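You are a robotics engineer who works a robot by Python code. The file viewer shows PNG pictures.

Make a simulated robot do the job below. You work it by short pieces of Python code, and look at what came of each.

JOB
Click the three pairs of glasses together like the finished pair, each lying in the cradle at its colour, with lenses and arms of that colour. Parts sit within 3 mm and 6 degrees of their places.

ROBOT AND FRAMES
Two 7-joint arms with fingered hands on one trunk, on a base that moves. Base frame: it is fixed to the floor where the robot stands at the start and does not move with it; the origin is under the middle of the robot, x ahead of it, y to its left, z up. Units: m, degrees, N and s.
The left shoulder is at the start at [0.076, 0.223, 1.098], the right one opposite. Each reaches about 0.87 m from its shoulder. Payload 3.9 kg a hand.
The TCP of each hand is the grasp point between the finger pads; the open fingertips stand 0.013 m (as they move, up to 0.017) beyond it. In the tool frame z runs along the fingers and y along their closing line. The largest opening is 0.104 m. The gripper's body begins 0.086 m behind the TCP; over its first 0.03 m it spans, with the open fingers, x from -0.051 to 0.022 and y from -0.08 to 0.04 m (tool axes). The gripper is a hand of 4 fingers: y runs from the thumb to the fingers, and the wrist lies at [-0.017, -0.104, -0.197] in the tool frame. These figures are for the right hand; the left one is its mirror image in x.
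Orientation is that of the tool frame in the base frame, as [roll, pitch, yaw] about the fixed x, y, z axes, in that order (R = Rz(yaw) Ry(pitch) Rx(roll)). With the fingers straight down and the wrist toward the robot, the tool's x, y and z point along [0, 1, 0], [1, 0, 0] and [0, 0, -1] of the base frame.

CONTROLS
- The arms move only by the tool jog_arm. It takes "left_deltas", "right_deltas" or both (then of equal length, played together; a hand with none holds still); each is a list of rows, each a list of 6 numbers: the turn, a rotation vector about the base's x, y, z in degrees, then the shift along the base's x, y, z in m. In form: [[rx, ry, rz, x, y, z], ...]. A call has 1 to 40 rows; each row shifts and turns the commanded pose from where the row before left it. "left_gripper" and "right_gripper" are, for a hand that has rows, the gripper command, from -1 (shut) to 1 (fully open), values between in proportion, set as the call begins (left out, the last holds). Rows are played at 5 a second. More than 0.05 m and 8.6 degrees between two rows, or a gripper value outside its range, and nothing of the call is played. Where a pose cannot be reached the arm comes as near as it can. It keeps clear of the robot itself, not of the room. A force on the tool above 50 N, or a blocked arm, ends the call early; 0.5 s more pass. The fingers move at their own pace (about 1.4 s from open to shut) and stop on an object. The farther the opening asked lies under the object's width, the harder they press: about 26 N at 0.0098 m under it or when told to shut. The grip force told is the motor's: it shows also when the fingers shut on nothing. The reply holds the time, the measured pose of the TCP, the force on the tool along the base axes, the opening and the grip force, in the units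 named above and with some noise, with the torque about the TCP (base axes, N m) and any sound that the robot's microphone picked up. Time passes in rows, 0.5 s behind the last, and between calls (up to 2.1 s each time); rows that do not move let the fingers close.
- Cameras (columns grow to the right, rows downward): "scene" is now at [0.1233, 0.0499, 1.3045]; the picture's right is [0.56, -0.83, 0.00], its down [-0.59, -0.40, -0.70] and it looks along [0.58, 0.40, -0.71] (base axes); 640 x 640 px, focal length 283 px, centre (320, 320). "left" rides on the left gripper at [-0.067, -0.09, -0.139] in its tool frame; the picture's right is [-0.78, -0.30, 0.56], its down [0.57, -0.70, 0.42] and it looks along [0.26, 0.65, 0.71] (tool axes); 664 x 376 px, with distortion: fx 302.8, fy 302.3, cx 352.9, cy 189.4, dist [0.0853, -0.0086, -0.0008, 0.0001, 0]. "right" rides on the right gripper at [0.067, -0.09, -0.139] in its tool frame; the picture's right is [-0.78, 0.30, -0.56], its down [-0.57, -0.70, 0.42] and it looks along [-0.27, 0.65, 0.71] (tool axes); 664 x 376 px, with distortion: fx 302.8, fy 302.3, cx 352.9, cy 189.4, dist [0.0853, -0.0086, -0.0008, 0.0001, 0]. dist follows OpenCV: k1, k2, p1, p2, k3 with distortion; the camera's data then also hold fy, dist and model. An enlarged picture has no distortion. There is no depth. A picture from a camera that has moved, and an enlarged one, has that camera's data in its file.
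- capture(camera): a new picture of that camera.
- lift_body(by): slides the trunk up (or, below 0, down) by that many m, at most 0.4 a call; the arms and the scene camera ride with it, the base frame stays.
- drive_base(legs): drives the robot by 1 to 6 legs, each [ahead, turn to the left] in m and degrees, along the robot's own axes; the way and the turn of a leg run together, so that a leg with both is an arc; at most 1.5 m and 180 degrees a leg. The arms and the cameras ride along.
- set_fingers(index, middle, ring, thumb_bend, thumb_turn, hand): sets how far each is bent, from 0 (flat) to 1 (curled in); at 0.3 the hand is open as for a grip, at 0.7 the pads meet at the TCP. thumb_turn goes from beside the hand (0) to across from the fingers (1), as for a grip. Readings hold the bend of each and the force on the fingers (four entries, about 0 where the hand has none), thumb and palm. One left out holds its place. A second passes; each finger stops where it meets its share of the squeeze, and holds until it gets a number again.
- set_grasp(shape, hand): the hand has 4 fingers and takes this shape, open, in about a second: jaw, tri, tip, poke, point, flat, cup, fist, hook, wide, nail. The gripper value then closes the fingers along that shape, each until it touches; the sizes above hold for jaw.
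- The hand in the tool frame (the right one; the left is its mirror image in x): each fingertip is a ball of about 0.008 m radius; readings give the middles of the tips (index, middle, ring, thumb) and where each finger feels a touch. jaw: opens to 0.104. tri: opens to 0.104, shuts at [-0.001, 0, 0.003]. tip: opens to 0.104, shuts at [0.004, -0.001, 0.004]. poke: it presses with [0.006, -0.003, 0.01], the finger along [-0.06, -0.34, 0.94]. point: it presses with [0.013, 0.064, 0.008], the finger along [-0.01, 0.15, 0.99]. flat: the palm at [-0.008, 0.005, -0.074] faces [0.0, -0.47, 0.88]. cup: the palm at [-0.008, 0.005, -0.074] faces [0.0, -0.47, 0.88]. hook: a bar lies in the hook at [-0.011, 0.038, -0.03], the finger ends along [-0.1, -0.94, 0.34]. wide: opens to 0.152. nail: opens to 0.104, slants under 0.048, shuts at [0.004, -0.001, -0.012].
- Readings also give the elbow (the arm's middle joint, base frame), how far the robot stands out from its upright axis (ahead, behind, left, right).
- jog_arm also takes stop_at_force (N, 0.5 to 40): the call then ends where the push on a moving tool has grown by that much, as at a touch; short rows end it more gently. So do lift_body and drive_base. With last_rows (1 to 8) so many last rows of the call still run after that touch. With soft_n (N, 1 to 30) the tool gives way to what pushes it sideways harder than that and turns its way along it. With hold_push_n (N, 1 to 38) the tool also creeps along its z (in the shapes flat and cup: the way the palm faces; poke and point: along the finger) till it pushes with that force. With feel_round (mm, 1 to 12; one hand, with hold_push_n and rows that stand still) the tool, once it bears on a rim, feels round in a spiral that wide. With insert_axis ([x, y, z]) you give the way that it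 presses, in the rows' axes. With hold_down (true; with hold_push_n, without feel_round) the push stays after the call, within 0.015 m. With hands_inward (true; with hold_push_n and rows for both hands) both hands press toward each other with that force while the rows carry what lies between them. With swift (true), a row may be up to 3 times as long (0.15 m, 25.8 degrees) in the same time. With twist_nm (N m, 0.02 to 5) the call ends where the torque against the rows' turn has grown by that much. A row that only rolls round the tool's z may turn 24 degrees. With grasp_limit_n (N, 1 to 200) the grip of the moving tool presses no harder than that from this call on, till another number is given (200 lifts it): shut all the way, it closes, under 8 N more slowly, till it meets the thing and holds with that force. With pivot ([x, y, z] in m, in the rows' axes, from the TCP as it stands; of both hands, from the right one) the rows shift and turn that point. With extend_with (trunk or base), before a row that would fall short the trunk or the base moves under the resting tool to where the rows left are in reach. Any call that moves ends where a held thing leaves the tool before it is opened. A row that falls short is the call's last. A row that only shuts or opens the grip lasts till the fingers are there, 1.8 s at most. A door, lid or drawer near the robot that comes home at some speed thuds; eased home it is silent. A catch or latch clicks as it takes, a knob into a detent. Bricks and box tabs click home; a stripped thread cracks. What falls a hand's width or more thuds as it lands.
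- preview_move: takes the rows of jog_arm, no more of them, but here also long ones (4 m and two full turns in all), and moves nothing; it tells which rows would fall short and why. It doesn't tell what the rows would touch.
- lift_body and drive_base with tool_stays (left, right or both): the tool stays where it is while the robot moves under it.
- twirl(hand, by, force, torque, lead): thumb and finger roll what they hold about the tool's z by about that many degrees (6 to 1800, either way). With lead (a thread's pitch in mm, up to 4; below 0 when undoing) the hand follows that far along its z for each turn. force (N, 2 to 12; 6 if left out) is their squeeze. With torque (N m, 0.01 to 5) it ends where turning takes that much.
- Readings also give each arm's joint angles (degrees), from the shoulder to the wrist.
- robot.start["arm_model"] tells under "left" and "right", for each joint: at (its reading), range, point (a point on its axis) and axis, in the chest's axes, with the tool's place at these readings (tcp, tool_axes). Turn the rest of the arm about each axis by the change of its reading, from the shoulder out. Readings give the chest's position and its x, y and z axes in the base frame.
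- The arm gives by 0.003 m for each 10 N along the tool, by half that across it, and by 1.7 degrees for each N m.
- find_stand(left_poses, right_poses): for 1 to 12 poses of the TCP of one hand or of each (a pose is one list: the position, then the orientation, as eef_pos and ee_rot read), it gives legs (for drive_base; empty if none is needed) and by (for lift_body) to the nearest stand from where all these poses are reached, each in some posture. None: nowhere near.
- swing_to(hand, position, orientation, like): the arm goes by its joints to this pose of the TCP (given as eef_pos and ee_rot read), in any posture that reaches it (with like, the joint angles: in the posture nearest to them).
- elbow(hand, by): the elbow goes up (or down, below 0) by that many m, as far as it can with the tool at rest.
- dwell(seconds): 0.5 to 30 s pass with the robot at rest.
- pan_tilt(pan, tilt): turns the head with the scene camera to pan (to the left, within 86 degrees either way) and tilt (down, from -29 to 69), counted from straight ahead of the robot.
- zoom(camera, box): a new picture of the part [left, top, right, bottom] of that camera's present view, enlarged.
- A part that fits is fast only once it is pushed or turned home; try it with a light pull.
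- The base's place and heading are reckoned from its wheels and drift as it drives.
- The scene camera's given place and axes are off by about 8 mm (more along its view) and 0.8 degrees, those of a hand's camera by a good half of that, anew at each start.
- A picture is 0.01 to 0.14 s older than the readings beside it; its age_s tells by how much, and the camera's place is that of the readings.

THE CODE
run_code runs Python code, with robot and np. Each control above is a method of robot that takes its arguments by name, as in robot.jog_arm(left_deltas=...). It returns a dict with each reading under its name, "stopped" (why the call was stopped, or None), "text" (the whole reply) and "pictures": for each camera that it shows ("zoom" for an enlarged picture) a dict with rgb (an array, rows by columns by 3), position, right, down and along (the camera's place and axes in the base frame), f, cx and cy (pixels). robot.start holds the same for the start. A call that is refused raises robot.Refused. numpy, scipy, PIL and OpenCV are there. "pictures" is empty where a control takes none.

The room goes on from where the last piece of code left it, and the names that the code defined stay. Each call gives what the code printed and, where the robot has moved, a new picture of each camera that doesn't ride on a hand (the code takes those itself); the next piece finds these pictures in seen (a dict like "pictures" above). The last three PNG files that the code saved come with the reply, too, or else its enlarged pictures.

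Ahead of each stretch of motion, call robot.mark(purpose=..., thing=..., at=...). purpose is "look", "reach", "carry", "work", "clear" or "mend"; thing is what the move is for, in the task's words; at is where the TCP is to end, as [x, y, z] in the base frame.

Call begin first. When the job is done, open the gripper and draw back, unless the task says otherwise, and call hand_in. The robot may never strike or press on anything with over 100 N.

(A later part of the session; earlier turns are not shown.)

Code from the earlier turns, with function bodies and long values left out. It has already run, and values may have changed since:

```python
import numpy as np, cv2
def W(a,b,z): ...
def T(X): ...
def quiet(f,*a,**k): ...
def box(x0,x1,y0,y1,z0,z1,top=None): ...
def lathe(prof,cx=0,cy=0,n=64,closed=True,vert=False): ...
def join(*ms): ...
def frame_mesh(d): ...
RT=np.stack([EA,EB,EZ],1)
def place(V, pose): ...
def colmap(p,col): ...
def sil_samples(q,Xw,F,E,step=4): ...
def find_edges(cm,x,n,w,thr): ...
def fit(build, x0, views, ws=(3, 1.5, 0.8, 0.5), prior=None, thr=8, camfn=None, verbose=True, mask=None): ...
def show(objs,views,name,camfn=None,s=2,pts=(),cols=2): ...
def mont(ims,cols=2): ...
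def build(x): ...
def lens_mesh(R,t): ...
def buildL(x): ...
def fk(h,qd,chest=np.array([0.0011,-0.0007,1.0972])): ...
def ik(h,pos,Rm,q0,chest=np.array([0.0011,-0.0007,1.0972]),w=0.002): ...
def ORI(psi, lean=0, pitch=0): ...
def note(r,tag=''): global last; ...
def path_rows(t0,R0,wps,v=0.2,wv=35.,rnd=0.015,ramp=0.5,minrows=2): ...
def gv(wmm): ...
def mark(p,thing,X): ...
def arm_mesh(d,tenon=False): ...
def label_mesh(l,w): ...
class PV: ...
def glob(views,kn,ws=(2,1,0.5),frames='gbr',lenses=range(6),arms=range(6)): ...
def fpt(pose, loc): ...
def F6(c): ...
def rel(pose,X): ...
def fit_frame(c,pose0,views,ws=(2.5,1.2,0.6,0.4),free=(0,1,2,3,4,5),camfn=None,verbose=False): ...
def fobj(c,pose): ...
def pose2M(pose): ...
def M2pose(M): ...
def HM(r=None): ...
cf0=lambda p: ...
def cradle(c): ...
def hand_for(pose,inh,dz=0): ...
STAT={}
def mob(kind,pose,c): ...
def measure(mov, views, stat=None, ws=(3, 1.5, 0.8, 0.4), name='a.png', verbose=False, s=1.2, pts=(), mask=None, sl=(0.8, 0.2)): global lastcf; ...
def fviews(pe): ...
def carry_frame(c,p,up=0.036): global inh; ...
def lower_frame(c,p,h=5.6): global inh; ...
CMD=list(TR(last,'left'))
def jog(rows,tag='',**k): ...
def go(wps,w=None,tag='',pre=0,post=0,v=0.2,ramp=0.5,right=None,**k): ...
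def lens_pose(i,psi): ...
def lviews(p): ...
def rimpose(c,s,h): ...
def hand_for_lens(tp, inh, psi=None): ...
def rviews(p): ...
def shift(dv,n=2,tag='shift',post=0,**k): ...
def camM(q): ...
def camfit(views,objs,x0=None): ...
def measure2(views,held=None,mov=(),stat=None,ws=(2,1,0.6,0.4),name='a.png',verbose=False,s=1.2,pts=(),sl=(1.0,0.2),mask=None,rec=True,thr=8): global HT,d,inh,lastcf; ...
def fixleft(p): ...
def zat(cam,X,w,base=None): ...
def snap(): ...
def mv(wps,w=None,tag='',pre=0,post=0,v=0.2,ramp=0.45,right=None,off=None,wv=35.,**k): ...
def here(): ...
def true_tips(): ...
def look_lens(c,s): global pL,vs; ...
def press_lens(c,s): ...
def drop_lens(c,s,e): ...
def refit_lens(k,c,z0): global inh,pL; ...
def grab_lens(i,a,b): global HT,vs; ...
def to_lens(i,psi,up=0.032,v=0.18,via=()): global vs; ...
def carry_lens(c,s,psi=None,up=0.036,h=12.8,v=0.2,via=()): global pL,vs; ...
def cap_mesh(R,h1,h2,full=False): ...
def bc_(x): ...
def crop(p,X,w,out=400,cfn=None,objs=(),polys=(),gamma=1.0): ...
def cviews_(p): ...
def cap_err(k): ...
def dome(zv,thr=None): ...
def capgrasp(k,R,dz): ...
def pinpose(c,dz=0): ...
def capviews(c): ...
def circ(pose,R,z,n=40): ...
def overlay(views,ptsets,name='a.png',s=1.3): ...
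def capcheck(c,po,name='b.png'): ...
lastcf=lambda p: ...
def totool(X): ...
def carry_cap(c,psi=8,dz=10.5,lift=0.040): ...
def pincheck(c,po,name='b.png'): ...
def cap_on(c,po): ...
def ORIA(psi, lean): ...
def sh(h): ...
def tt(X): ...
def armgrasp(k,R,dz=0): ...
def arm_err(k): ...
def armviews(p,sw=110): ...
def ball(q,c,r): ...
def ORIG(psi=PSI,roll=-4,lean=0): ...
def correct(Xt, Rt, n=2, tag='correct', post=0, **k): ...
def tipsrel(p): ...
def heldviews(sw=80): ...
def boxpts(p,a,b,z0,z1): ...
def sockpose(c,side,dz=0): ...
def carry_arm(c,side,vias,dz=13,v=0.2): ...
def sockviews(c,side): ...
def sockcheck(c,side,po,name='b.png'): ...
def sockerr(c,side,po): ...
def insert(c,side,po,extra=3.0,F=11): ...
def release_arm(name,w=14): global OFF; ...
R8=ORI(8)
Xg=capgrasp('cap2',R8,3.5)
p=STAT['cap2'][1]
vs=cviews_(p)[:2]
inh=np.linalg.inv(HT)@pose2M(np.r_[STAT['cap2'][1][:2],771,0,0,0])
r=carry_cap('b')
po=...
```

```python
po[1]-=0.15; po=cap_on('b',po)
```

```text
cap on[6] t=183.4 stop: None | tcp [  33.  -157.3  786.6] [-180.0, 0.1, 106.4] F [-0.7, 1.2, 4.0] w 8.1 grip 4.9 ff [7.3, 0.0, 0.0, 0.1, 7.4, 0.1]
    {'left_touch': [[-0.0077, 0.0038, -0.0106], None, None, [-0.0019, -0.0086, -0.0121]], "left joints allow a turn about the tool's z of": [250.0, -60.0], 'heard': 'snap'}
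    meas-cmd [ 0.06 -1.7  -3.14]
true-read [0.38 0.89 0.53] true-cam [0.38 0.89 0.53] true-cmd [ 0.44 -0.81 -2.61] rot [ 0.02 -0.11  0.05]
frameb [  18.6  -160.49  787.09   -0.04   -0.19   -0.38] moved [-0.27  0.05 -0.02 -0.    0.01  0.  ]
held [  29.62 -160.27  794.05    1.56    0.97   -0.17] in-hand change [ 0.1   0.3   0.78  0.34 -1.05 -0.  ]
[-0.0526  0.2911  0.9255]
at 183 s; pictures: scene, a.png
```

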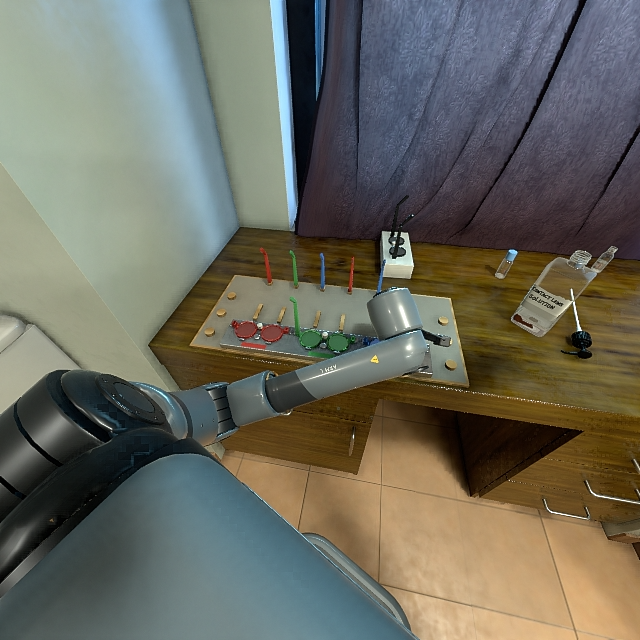

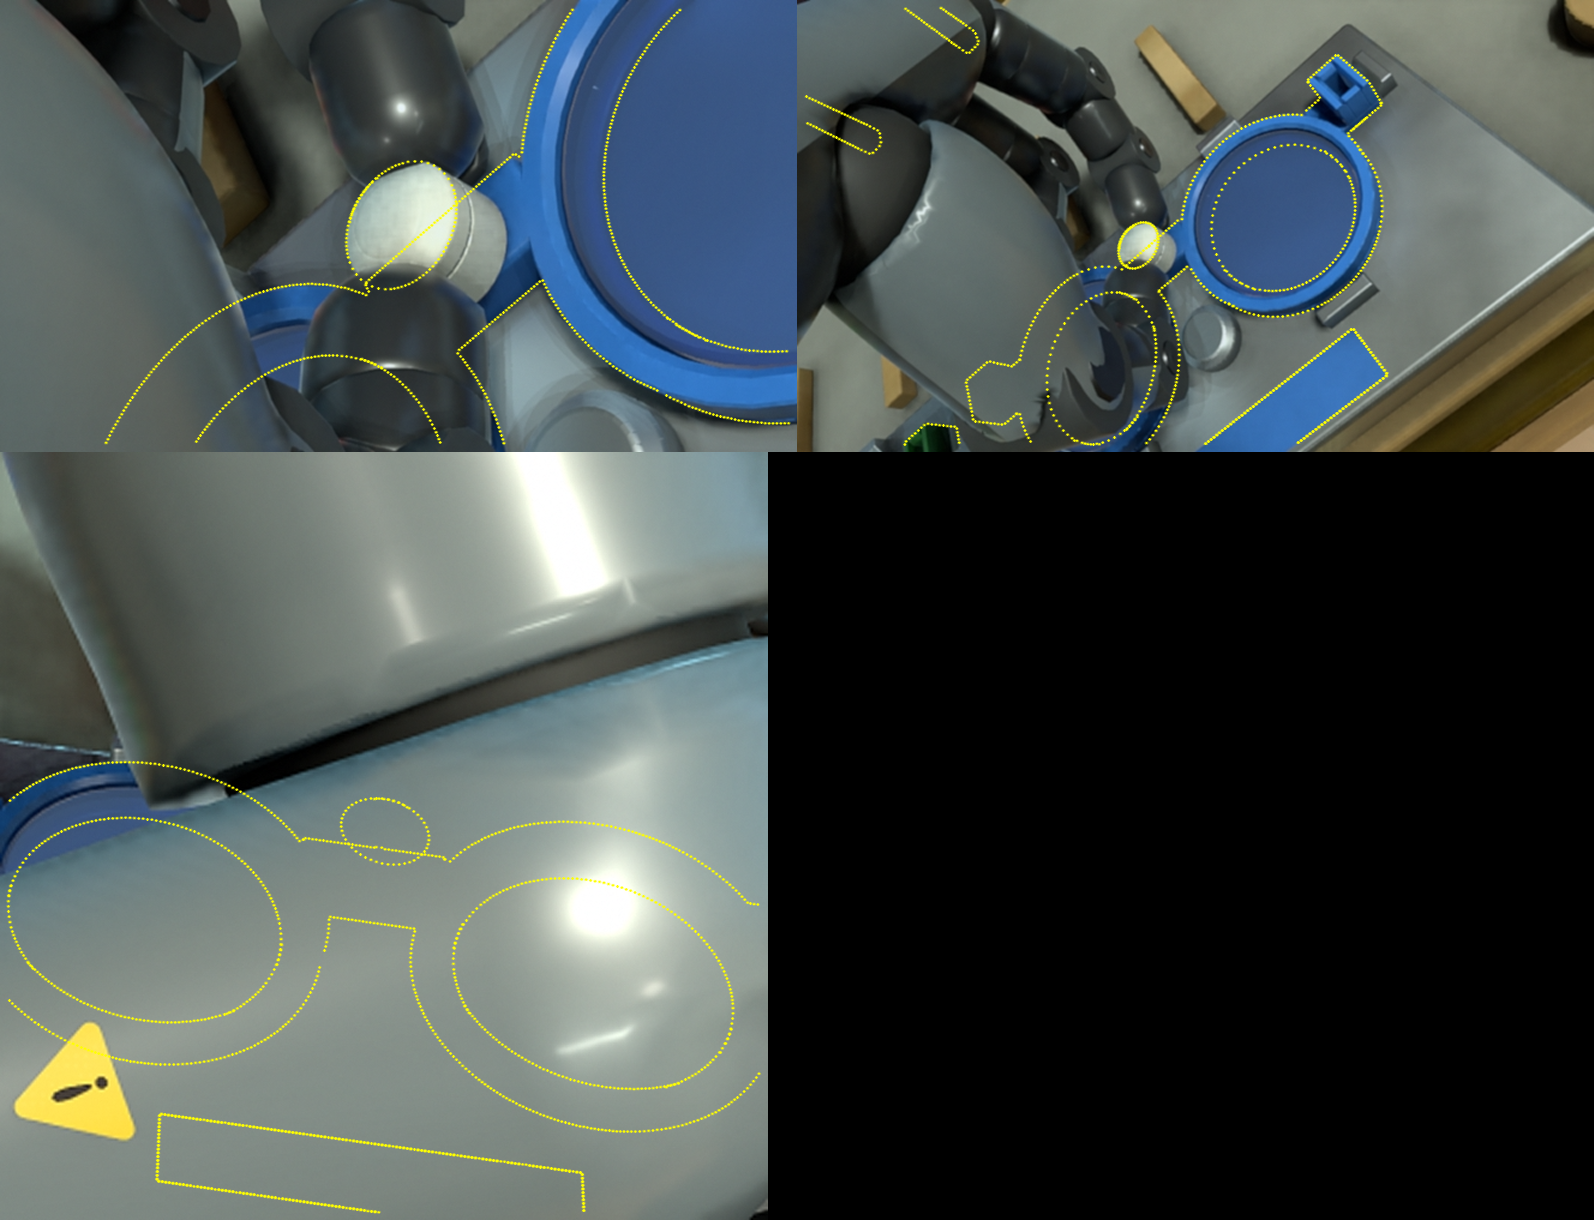

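```python
STAT['capb']=('cap',pinpose('b',0.9),'w')
mark('clear','nose cap',CMD[0]+np.array([0,0,0.05]))
r=jog([[0,0,0,0,0,0.0012],[0.]*6],'open',left_gripper=gv(24))
OFF=np.array([0.6,-1.0,-4.0])
X0=CMD[0]+RT@OFF/1000
r=mv([(X0+np.array([0,0,0.022]),CMD[1],0.08),(W(48,-153,850),ORI(20))],tag='rise',v=0.14,ramp=0.3)
r=note(robot.set_grasp(shape='tip',hand='left'),'tip')
snap()
measure2([zat('left',W(20,-180,795),500),zat('left',W(30,-160,800),120),zat('scene',fpt(STAT['arm4'][1],[0,0,60]),100)],mov=[('frameb',[0.5,0.5,0.1,0.05,0.05,0.5]),('capb',[0.3,0.3,2,2,2,0.01])],ws=(2,1,0.6))
print(STAT['capb'][1][:3]-pinpose('b')[:3])
```

```text
open[2] t=184.3 stop: None | tcp [  32.9 -156.6  786.8] [-179.9, 0.0, 106.4] F [0.5, 0.5, 1.7] w 16.4 grip 0.0 ff [0.0, 0.0, 0.0, 0.0, 2.0, 0.0]
    {'left_touch': [None, None, None, [0.001, -0.0171, -0.0057]], "left joints allow a turn about the tool's z of": [250.0, -50.0]}
    meas-cmd [-0.06 -0.99 -4.14]
rise[5] t=185.9 stop: None | tcp [  48.  -152.2  849.8] [-179.9, -0.2, 94.4] F [0.2, -0.5, 0.7] w 25.6 grip 0.1 ff [0.1, 0.1, 0.0, 0.1, 0.0, 0.0]
    {"left joints allow a turn about the tool's z of": [230.0, -40.0]}
    meas-cmd [ 0.6  -0.24 -4.2 ]
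    read-target [ 0.    0.76 -0.2 ] elbow [-197.  159.  873.] chest z 1.096 [23.6, 29.7, -26.9, 118.5, 14.1, -94.7, 44.9]
tip t=186.8 stop: None | tcp [  48.  -152.1  849.3] [-179.9, -0.3, 94.4] F [-0.1, -0.2, -0.4] w 96.3 grip 0.1 ff [0.0, 0.1, 0.0, 0.0, 0.1, 0.1]
true-read [-0.24 -0.7   0.04] true-cam [-0.24 -0.7   0.04] true-cmd [ 0.31 -0.81 -4.66] rot [ 0.26  0.05 -0.04]
frameb [  18.54 -160.51  787.07   -0.04   -0.19   -0.38] moved [-0.06 -0.02 -0.01 -0.    0.    0.  ]
capb [  29.61 -160.6   794.1     0.12   -0.39   -0.  ] moved [-0.06 -0.04  0.08  0.12 -0.39 -0.  ]
[-0.0094 -0.014   0.9902]
at 188 s; pictures: scene, a.png
```

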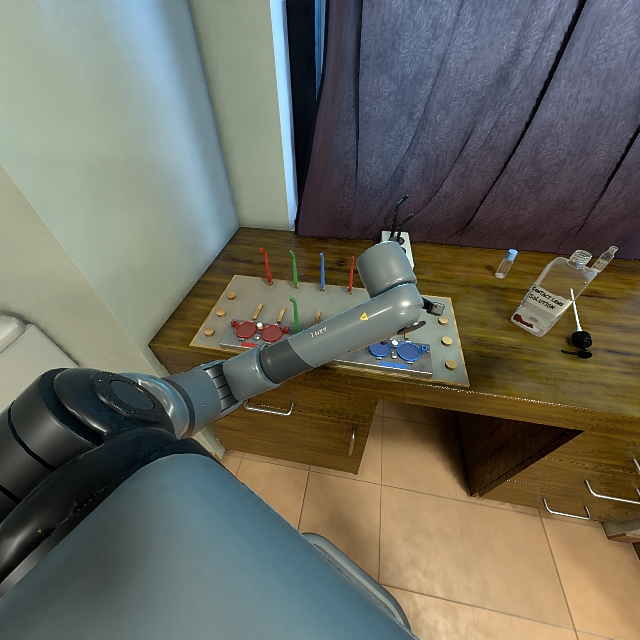

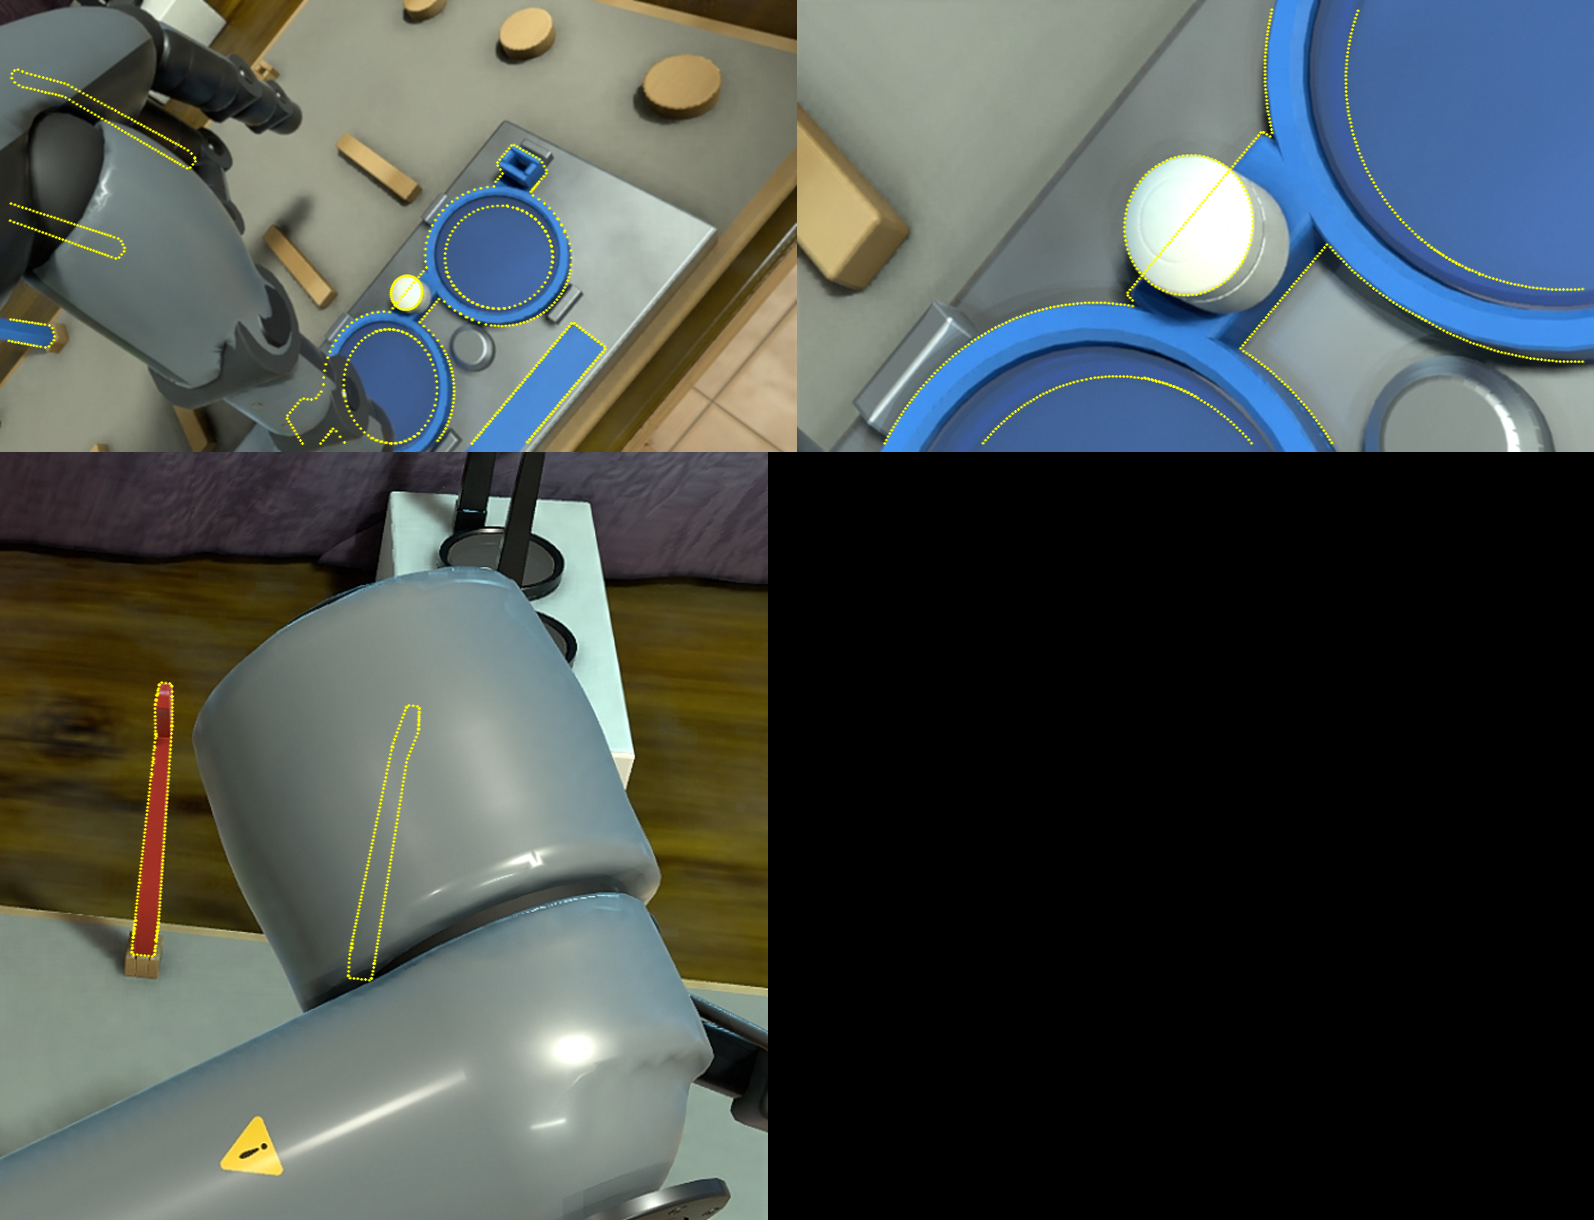

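```python
PP=np.array([-0.0034,-0.0018,0.003]); PSI=60
RG=ORIG(60,-4)
def reach_arm(k,vias,R=None,w=20):
    R=RG if R is None else R; Xg=armgrasp(k,R); mark('reach',{'r':'red','g':'green','b':'blue'}[STAT[k][2]]+' arm',Xg)
    wps=list(vias)+[(Xg+RT@np.array([-35,0,60])/1000,R),(Xg+RT@np.array([-3,0,40])/1000,R,0.12),(Xg,R,0.07)]
    r=mv(wps,w=w,tag='to '+k,v=0.2,ramp=0.4); print(r['left_fingertips']); snap()
    measure2(armviews(STAT[k][1],80),mov=[(k,[0.5,0.5,0.3,0.5,0.5,1])],ws=(2.5,1.2,0.6),s=1.0); e=arm_err(k); print('err',e); return e
OFF=np.array([-0.3,-0.7,-4.0])
e=reach_arm('arm4',[(W(105,-132,932),ORI(42))])
```

```text
to arm4[13] t=190.6 stop: None | tcp [ 231.8 -119.2  872.5] [176.7, 2.1, 54.5] F [-0.4, 0.7, 0.1] w 22.6 grip 0.0 ff [0.1, 0.0, 0.0, 0.1, 0.0, 0.0]
    {"left joints allow a turn about the tool's z of": [40.0, -130.0]}
    meas-cmd [ 0.74 -1.93 -5.02]
    read-target [ 1.04 -1.23 -1.02] elbow [-113.  132.  962.] chest z 1.096 [45.9, 35.3, -11.4, 73.1, 57.8, -76.0, -19.9]
[[-0.0085, 0.0173, 0.0042], [0.0108, -0.0034, -0.046], [0.0298, -0.0065, -0.0543], [-0.0002, -0.0187, 0.0031]]
true-read [-0.76  0.11  0.34] true-cam [-0.76  0.11  0.34] true-cmd [-0.02 -1.82 -4.69] rot [-0.11  0.21  0.31]
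arm4 [ 226.37 -118.44  779.46    0.06    0.65   -0.24] moved [ 0.02 -0.04 -0.09  0.09  0.31 -0.33]
err [-0.2489 -0.9702 -0.5815]
at 191 s; pictures: scene, a.png
```

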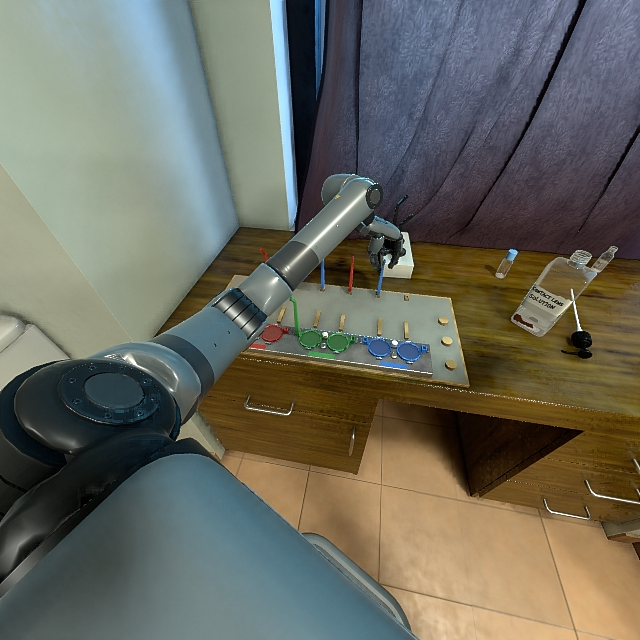

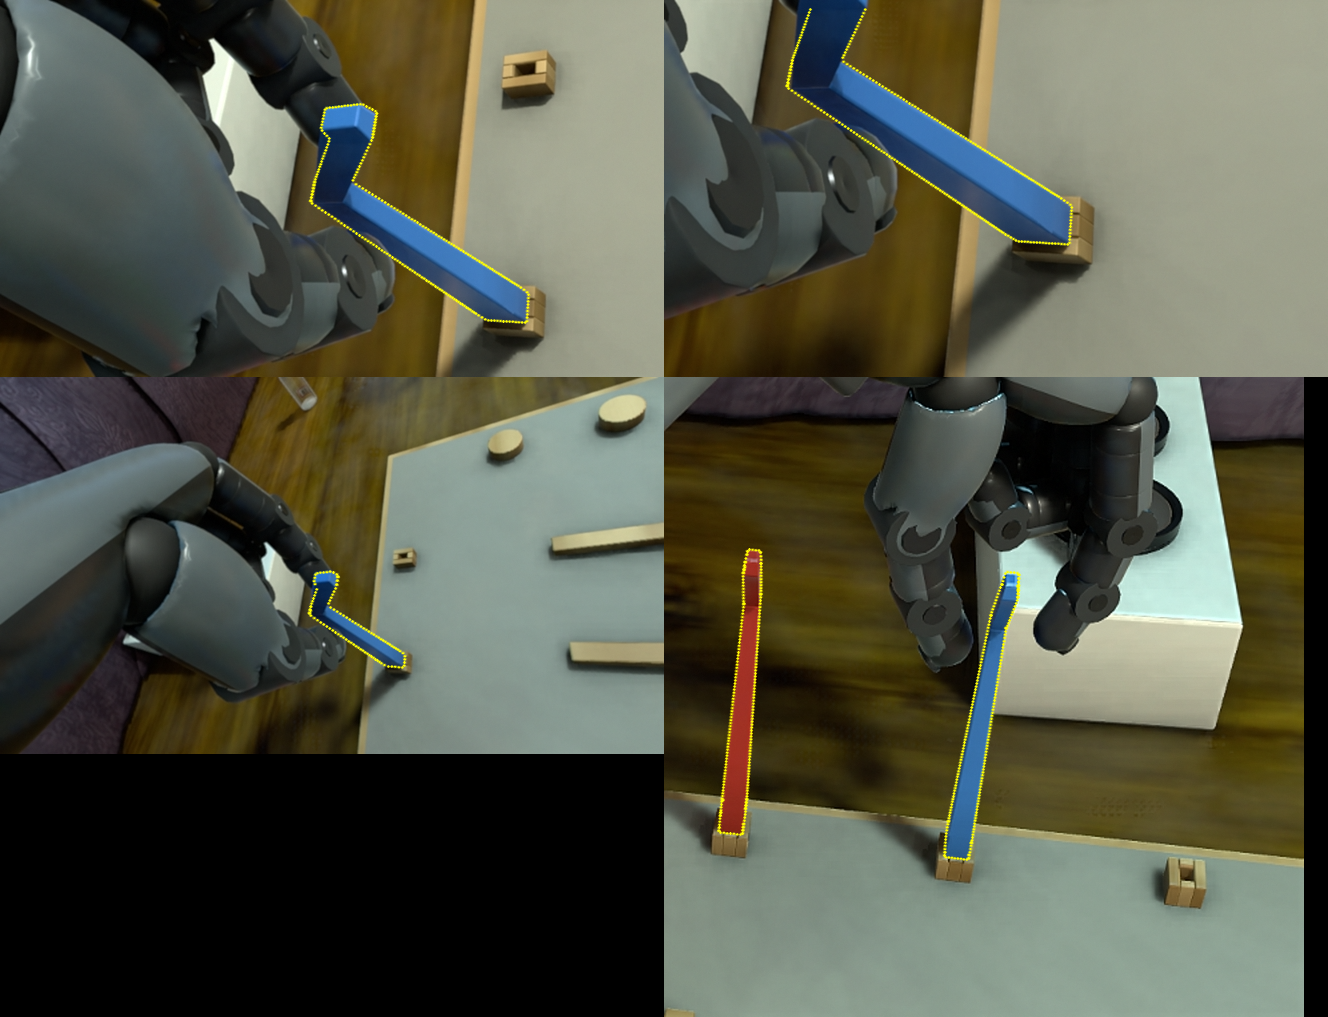

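```python
def pinch_arm(k,e):
    global inh,OFF
    v=-RT@e/1000
    r=jog([[0,0,0,*map(float,v)],[0.]*6,[0.]*6],'pinch',left_gripper=-1,grasp_limit_n=10); print(r['left_fingertips']); snap()
    measure2(armviews(STAT[k][1],80),mov=[(k,[0.5,0.5,0.3,1,1,4])],ws=(2.5,1.2,0.6),s=1.0,name='c.png')
    tr=tipsrel(STAT[k][1]); print('tips',tr)
    inh=np.linalg.inv(HT)@pose2M(STAT[k][1]); OFF=T(HT[:3,3])-T(CMD[0])
    return min(r['left_finger forces'][0],r['left_finger forces'][4])>6 and all(abs(t[0])<2.5 for t in tr)
def carry_arm(k,c,side,vias,dz=12.5,v=0.2,off=(1.2,-1.2,-4.2)):
    global OFF
    STAT.pop(k); Xh,Rh=hand_for(sockpose(c,side,dz),inh)
    mark('carry',{'r':'red','g':'green','b':'blue'}[c]+' arm',Xh-np.array([0,0,dz/1000]))
    OFF=np.array(off); X0=CMD[0]+RT@OFF/1000; R0=CMD[1].copy()
    wps=[(X0+np.array([0,0,0.016]),R0,0.035),(X0+RT@np.array([-6,0,40])/1000,R0,0.09)]+[(W(*p),Rh) for p in vias]+[(Xh+RT@np.array([16,0,12])/1000,Rh),(Xh,Rh,0.06)]
    r=mv(wps,tag='arm over socket',v=v,ramp=0.4); print(r['left_fingertips']); snap()
    po=measure2(sockviews(c,side),held=('arm',inh,c,[1,1,1,2,2,2]),mov=[('frame'+c,[0.5,0.5,0.1,0.05,0.05,0.5])],ws=(3,1.5,1,0.6),s=1.0)
    sockerr(c,side,po); sockcheck(c,side,po); return po
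if pinch_arm('arm4',e): po=carry_arm('arm4','b',-1,[])
```

```text
pinch[3] t=191.7 stop: None | tcp [ 231.3 -117.8  872.9] [176.7, 2.0, 54.5] F [-0.2, 0.7, 0.6] w 5.1 grip 0.1 ff [0.4, 0.0, 0.1, 0.1, 0.4, 0.1]
    {'left_mean force': [0.02, -0.25, 0.19], 'left_touch': [[-0.0041, 0.0024, 0.0046], None, None, [-0.0039, -0.0054, 0.0031]], "left joints allow a turn about the tool's z of": [40.0, -140.0]}
    meas-cmd [ 0.03 -1.48 -5.21]
[[-0.0078, 0.0083, 0.0048], [0.0108, -0.0034, -0.046], [0.0298, -0.0065, -0.0543], [-0.0001, -0.0109, 0.0031]]
true-read [-0.51 -0.21  0.66] true-cam [-0.51 -0.21  0.66] true-cmd [-0.48 -1.69 -4.55] rot [-0.04  0.04  0.29]
arm4 [ 226.34 -118.57  779.32    0.48    0.58    1.92] moved [-0.03 -0.13 -0.14  0.42 -0.07  2.16]
tips [array([  0.6, -10.2,  90.3]), array([-1.7, 10.5, 90.4])]
at 192 s; pictures: scene, c.png
```

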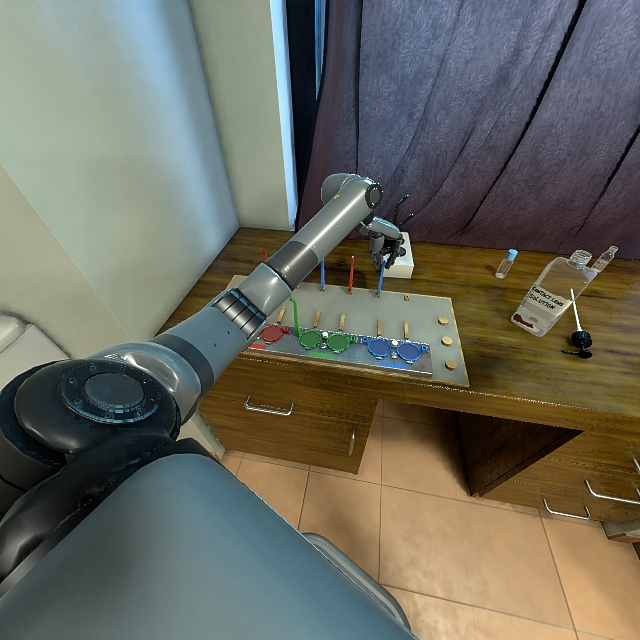

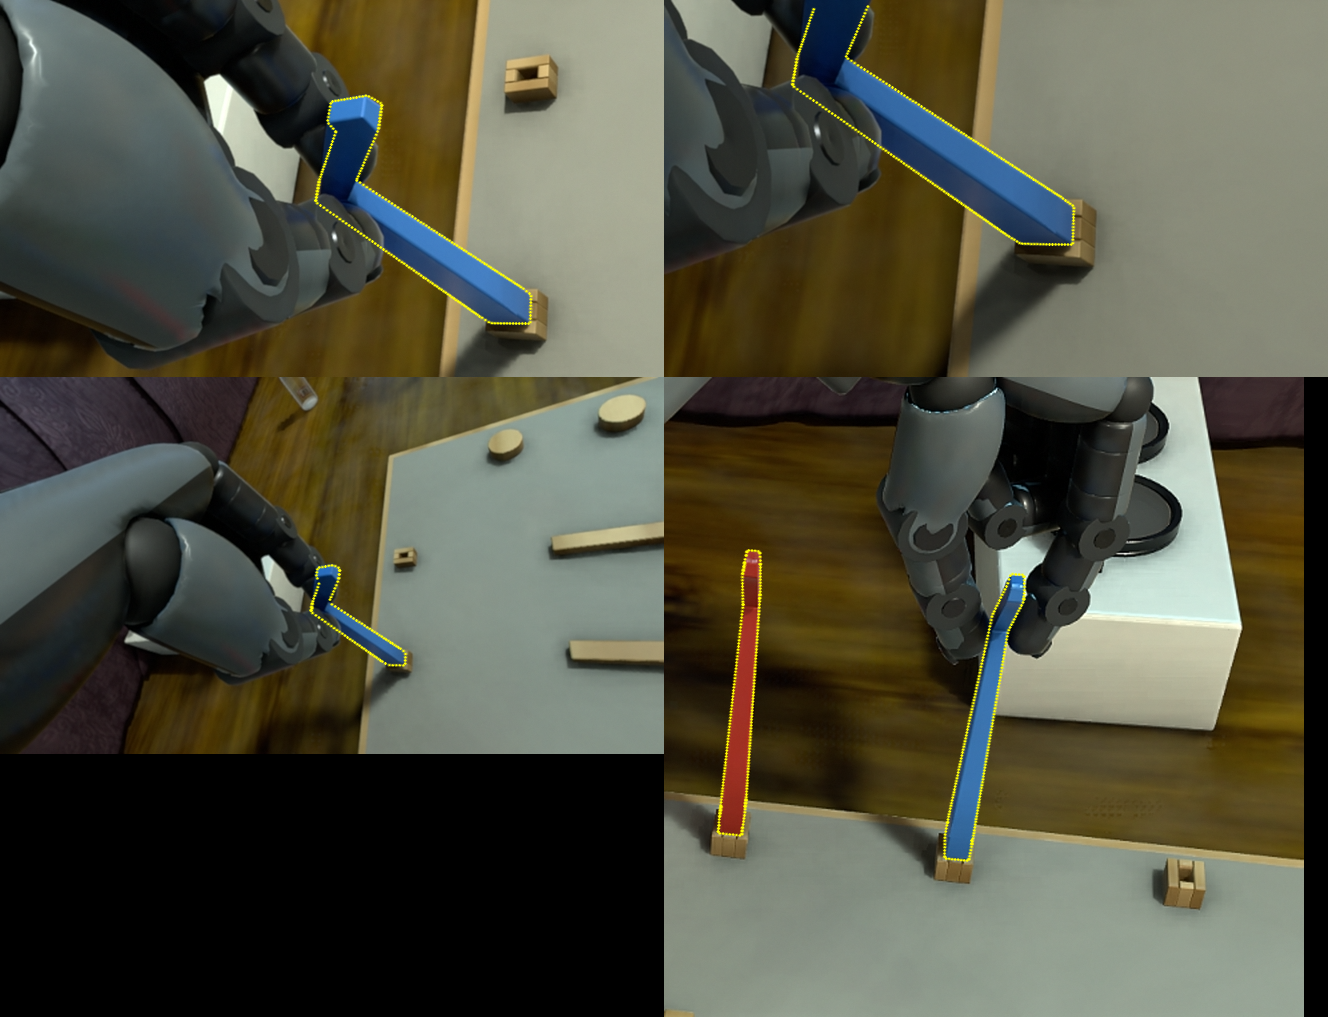

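```python
def pinch_arm(k,e,n=5):
    global inh,OFF
    v=-RT@np.array(e,float)/1000
    r=jog([[0,0,0,*map(float,v)]]+[[0.]*6]*n,'pinch',left_gripper=-1,grasp_limit_n=10); print(r['left_fingertips']); snap()
    measure2(armviews(STAT[k][1],80),mov=[(k,[0.5,0.5,0.3,1,1,4])],ws=(2.5,1.2,0.6),s=1.0,name='c.png')
    tr=tipsrel(STAT[k][1]); print('tips',tr)
    inh=np.linalg.inv(HT)@pose2M(STAT[k][1]); OFF=T(HT[:3,3])-T(CMD[0])
    return min(r['left_finger forces'][0],r['left_finger forces'][4])>6 and all(abs(t[0])<2.5 for t in tr)
if pinch_arm('arm4',[0,0,0],1): po=carry_arm('arm4','b',-1,[])
```

```text
pinch[2] t=192.6 stop: None | tcp [ 231.5 -117.8  872.5] [176.7, 2.0, 54.5] F [-0.1, 0.1, -0.5] w 2.7 grip 10.2 ff [7.3, 0.0, 0.1, 0.0, 7.2, 0.1]
    {'left_mean force': [0.23, 0.02, 0.26], 'left_touch': [[-0.0045, 0.0018, 0.004], None, None, [-0.0021, -0.0031, 0.0028]], "left joints allow a turn about the tool's z of": [40.0, -140.0]}
    meas-cmd [ 0.26 -1.48 -5.61]
[[-0.0073, 0.0059, 0.0035], [0.0108, -0.0028, -0.0514], [0.0298, -0.0067, -0.0586], [0.0005, -0.0077, 0.0017]]
true-read [-0.31 -0.42 -0.05] true-cam [-0.31 -0.42 -0.05] true-cmd [-0.05 -1.9  -5.66] rot [0.02 0.05 0.33]
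arm4 [ 226.62 -118.39  779.4     0.16    1.03   -5.03] moved [ 0.28  0.19  0.08 -0.32  0.45 -6.95]
tips [array([ 0.4, -8.4, 90.2]), array([-1.1,  7.2, 90.9])]
arm over socket[13] t=195.7 stop: None | tcp [  31.3 -227.3  902.2] [175.8, 1.3, 59.1] F [0.2, -0.2, -0.5] w 3.9 grip 10.2 ff [9.2, 0.1, 0.0, 0.0, 9.2, 0.0]
    {'left_touch': [[-0.0048, 0.002, 0.0033], None, None, [-0.0035, -0.0032, 0.0027]], "left joints allow a turn about the tool's z of": [200.0, -80.0]}
    meas-cmd [-0.32 -2.36 -6.18]
    read-target [-1.52 -1.16 -1.98] elbow [-168.  134.  894.] chest z 1.096 [32.0, 28.5, -23.1, 116.6, 36.5, -86.5, 17.4]
[[-0.0083, 0.0058, 0.0024], [0.011, -0.0017, -0.0569], [0.0301, -0.0038, -0.0639], [-0.0002, -0.0085, 0.0018]]
true-read [0.51 0.71 0.67] true-cam [0.51 0.71 0.67] true-cmd [ 0.19 -1.65 -5.51] rot [-0.19  0.02 -0.09]
frameb [  18.49 -160.41  787.04   -0.03   -0.2    -0.49] moved [-0.05  0.1  -0.04  0.02 -0.01 -0.11]
held [  28.66 -226.55  809.68    0.74   -0.13    4.12] in-hand change [-0.25  1.18 -0.08  0.94 -0.14  4.59]
tenon end vs socket mouth [-1.14  0.45  3.37] tilt,yaw [ 0.74 -0.13  4.61]
at 196 s; pictures: scene, c.png, a.png, b.png
```

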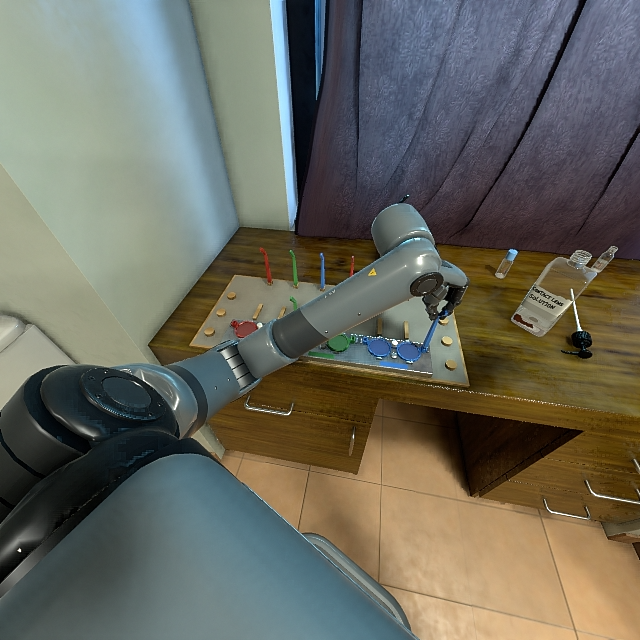

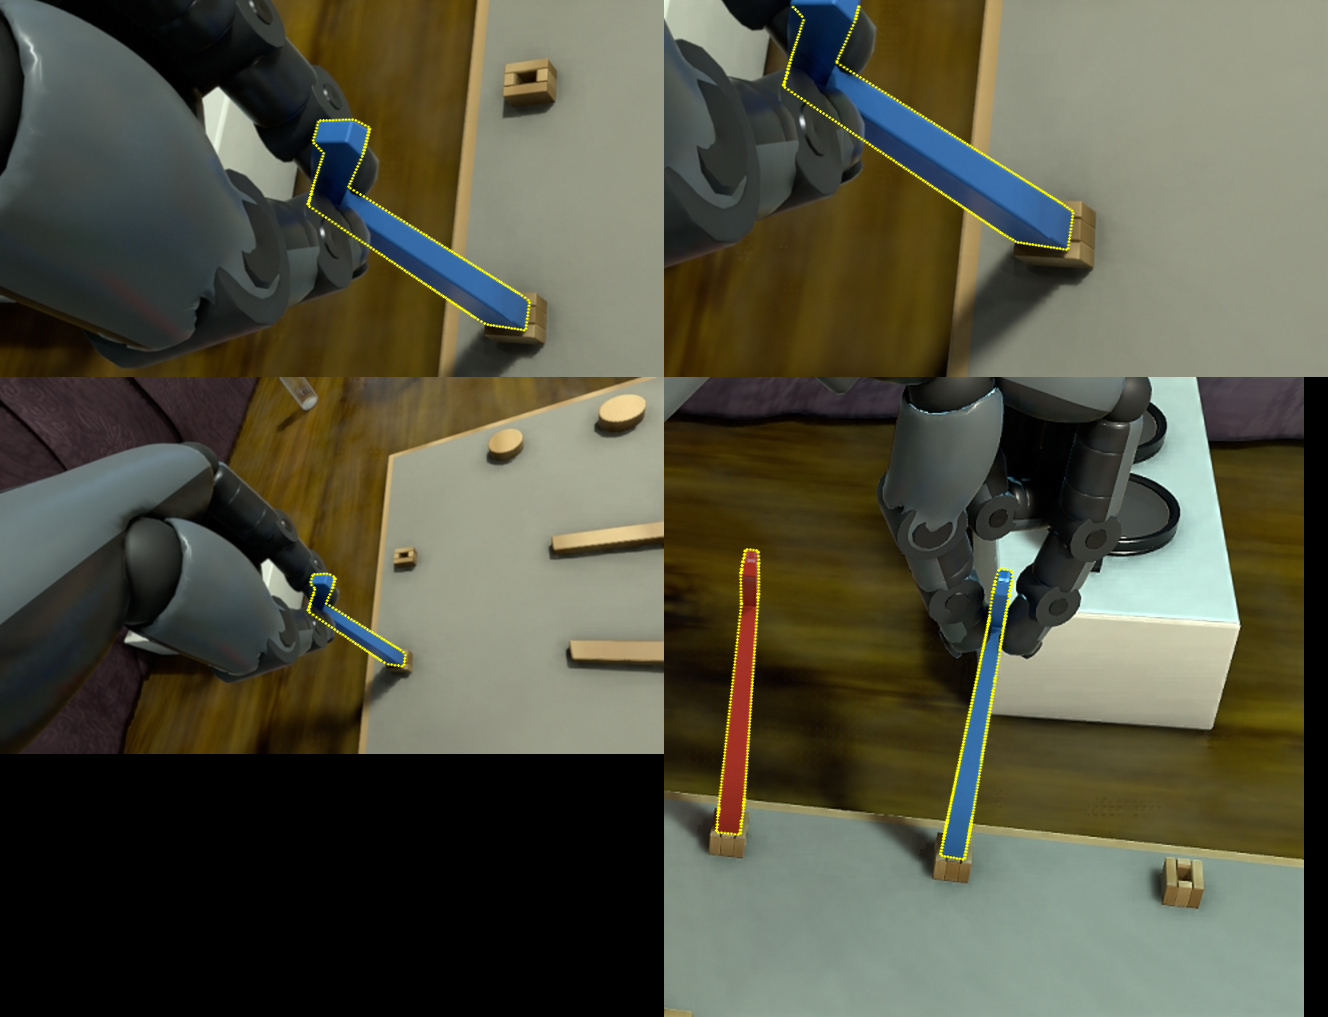

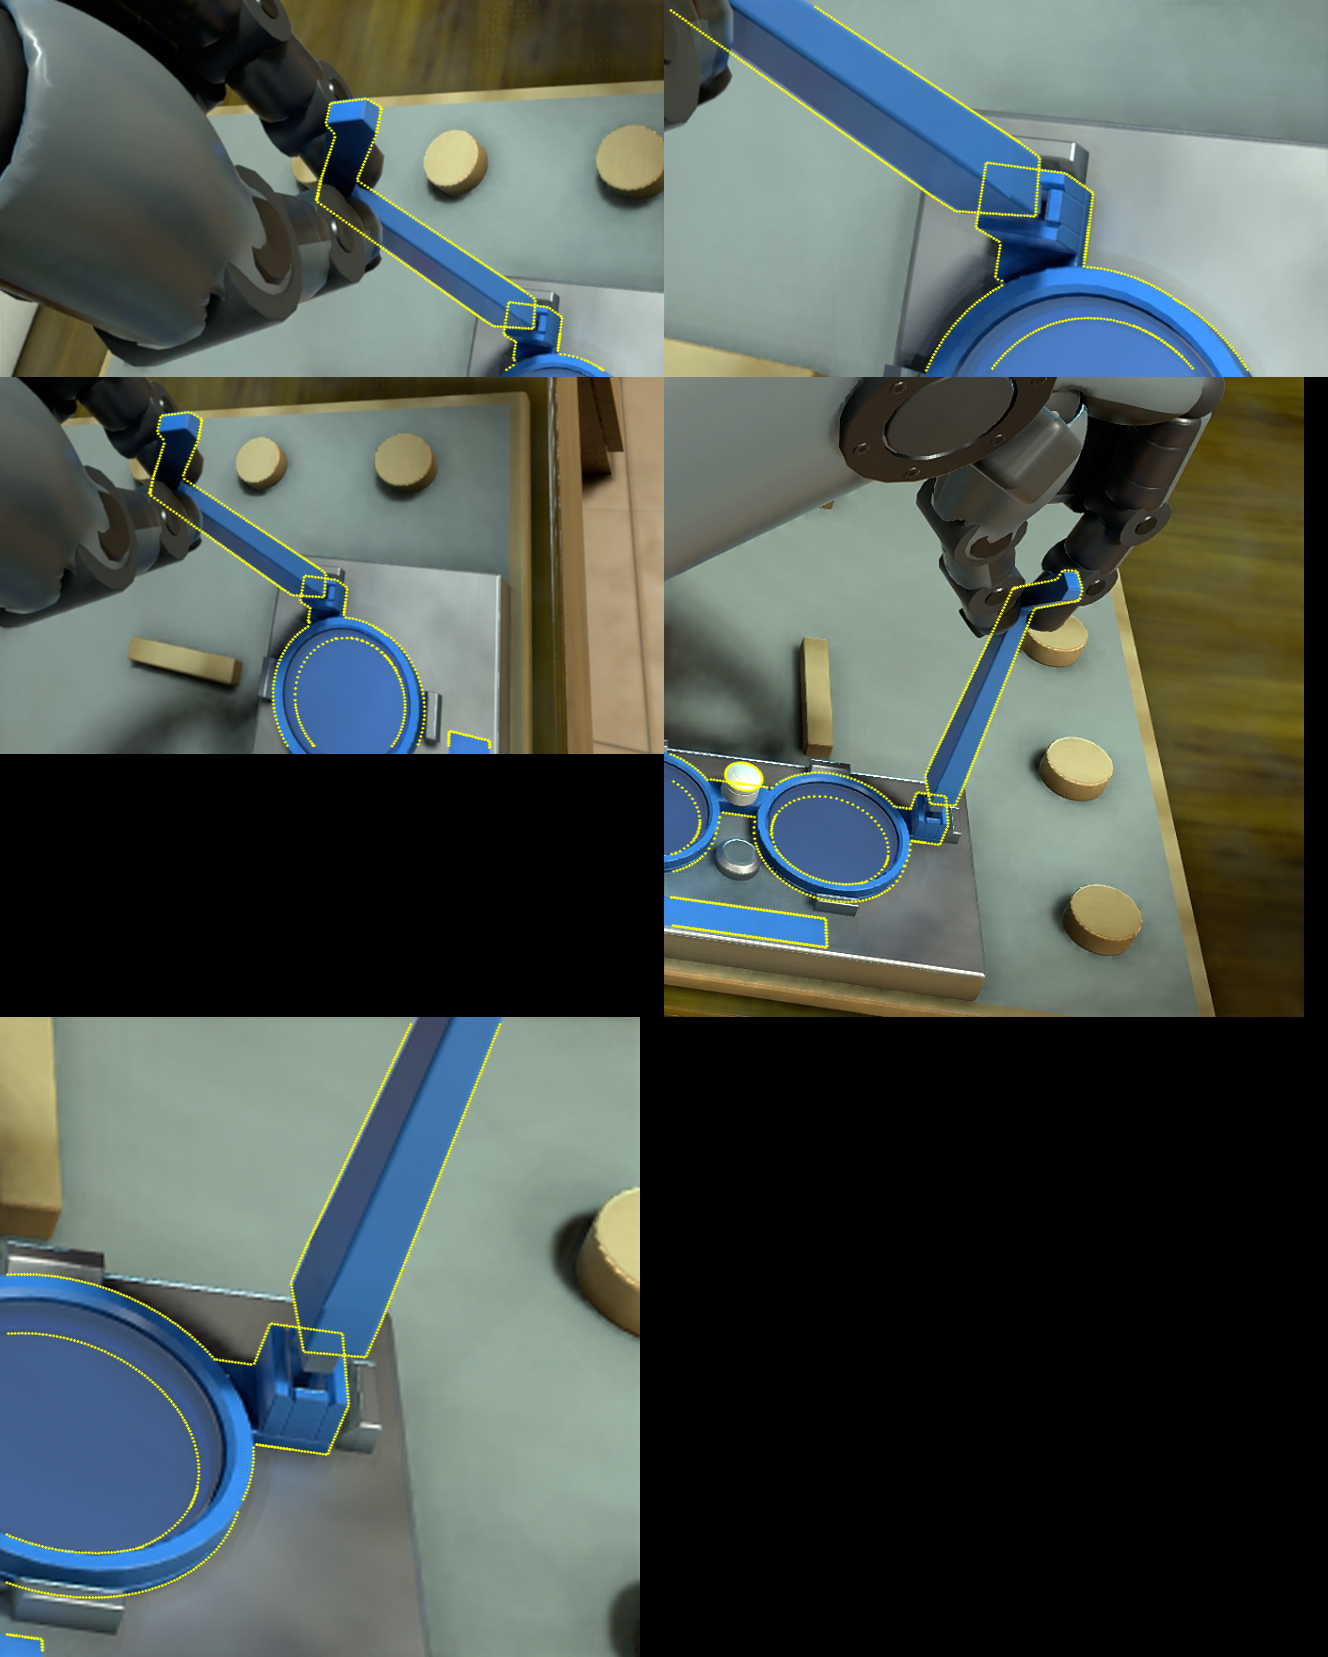

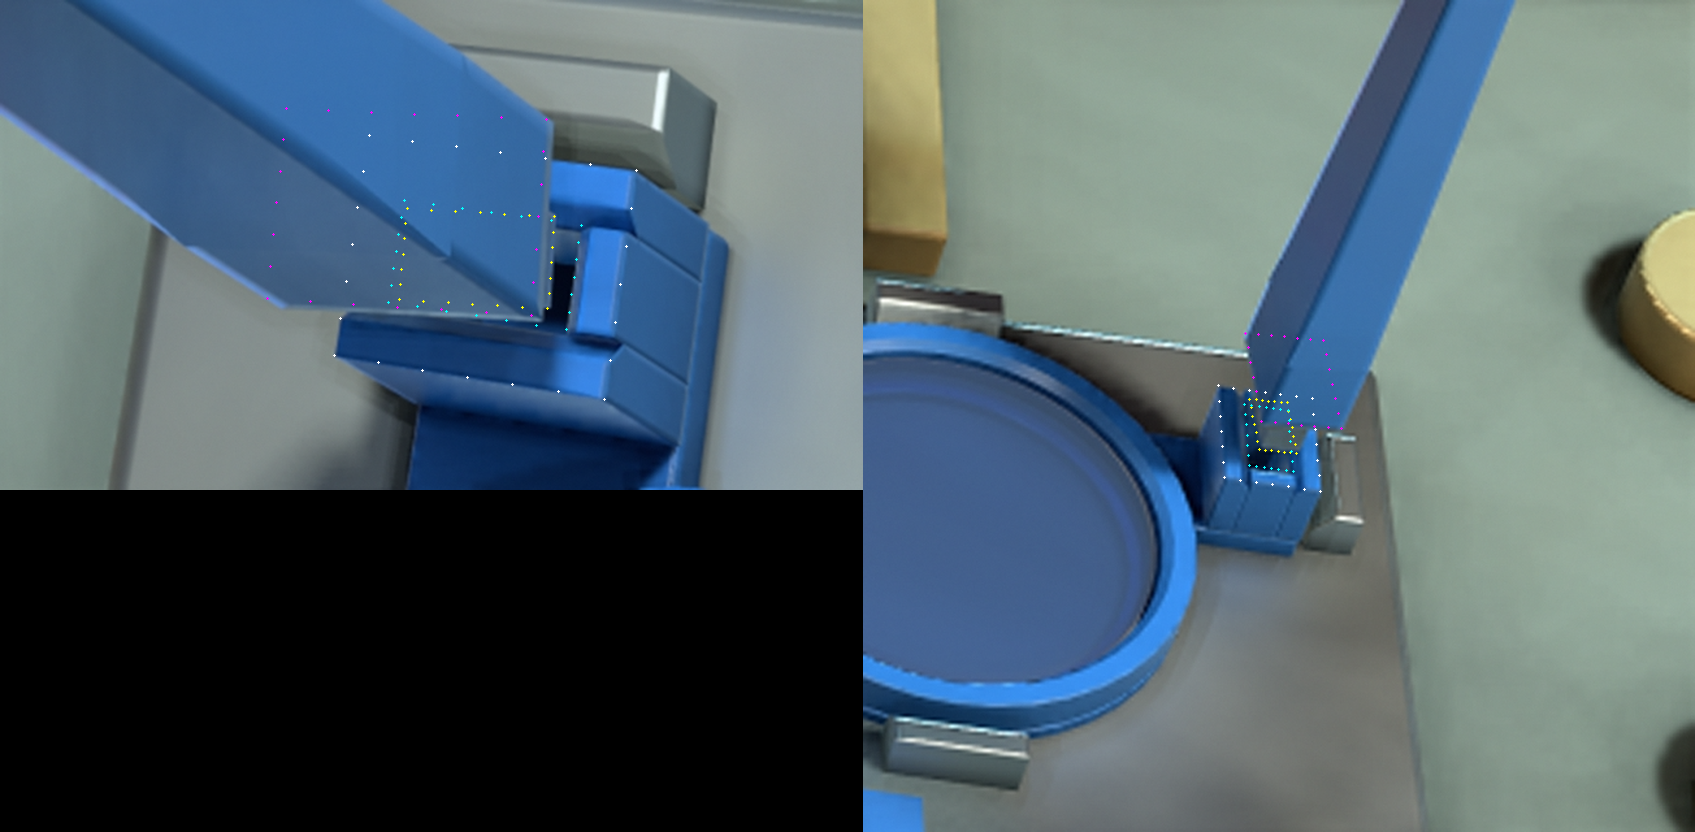

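```python
po=insert('b',-1,po)
```

```text
correct [ 1.33  0.6  -0.88] [-0.75  0.11 -4.61]
insert[8] t=197.7 stop: None | tcp [  35.  -226.9  891.5] [175.2, 1.8, 54.7] F [0.1, 0.0, 3.1] w 4.1 grip 9.4 ff [10.0, 0.0, 0.0, 0.0, 9.8, 0.0]
    {'left_touch': [[-0.0046, 0.0019, 0.0037], None, None, [-0.0023, -0.0043, 0.0032]], "left joints allow a turn about the tool's z of": [190.0, -70.0], 'heard': 'snap'}
    meas-cmd [ 2.05 -2.54 -2.7 ]
[[-0.0083, 0.0058, 0.0024], [0.011, -0.0017, -0.0569], [0.0301, -0.0038, -0.0639], [0.0, -0.0078, 0.0017]]
true-read [-1.42  0.2  -0.26] true-cam [-1.42  0.2  -0.26] true-cmd [ 0.63 -2.34 -2.95] rot [-0.2   0.23  0.05]
frameb [  18.62 -160.45  787.01   -0.01   -0.2    -0.61] moved [ 0.13 -0.04 -0.02  0.02 -0.01 -0.12]
held [  29.84 -226.97  799.3     0.29   -0.02   -0.1 ] in-hand change [-0.08  0.64  1.23  0.3  -0.21  0.25]
shoulder vs socket top [ 0.04 -0.    0.83] [ 0.29 -0.02  0.51]
at 198 s; pictures: scene, a.png, b.png
```

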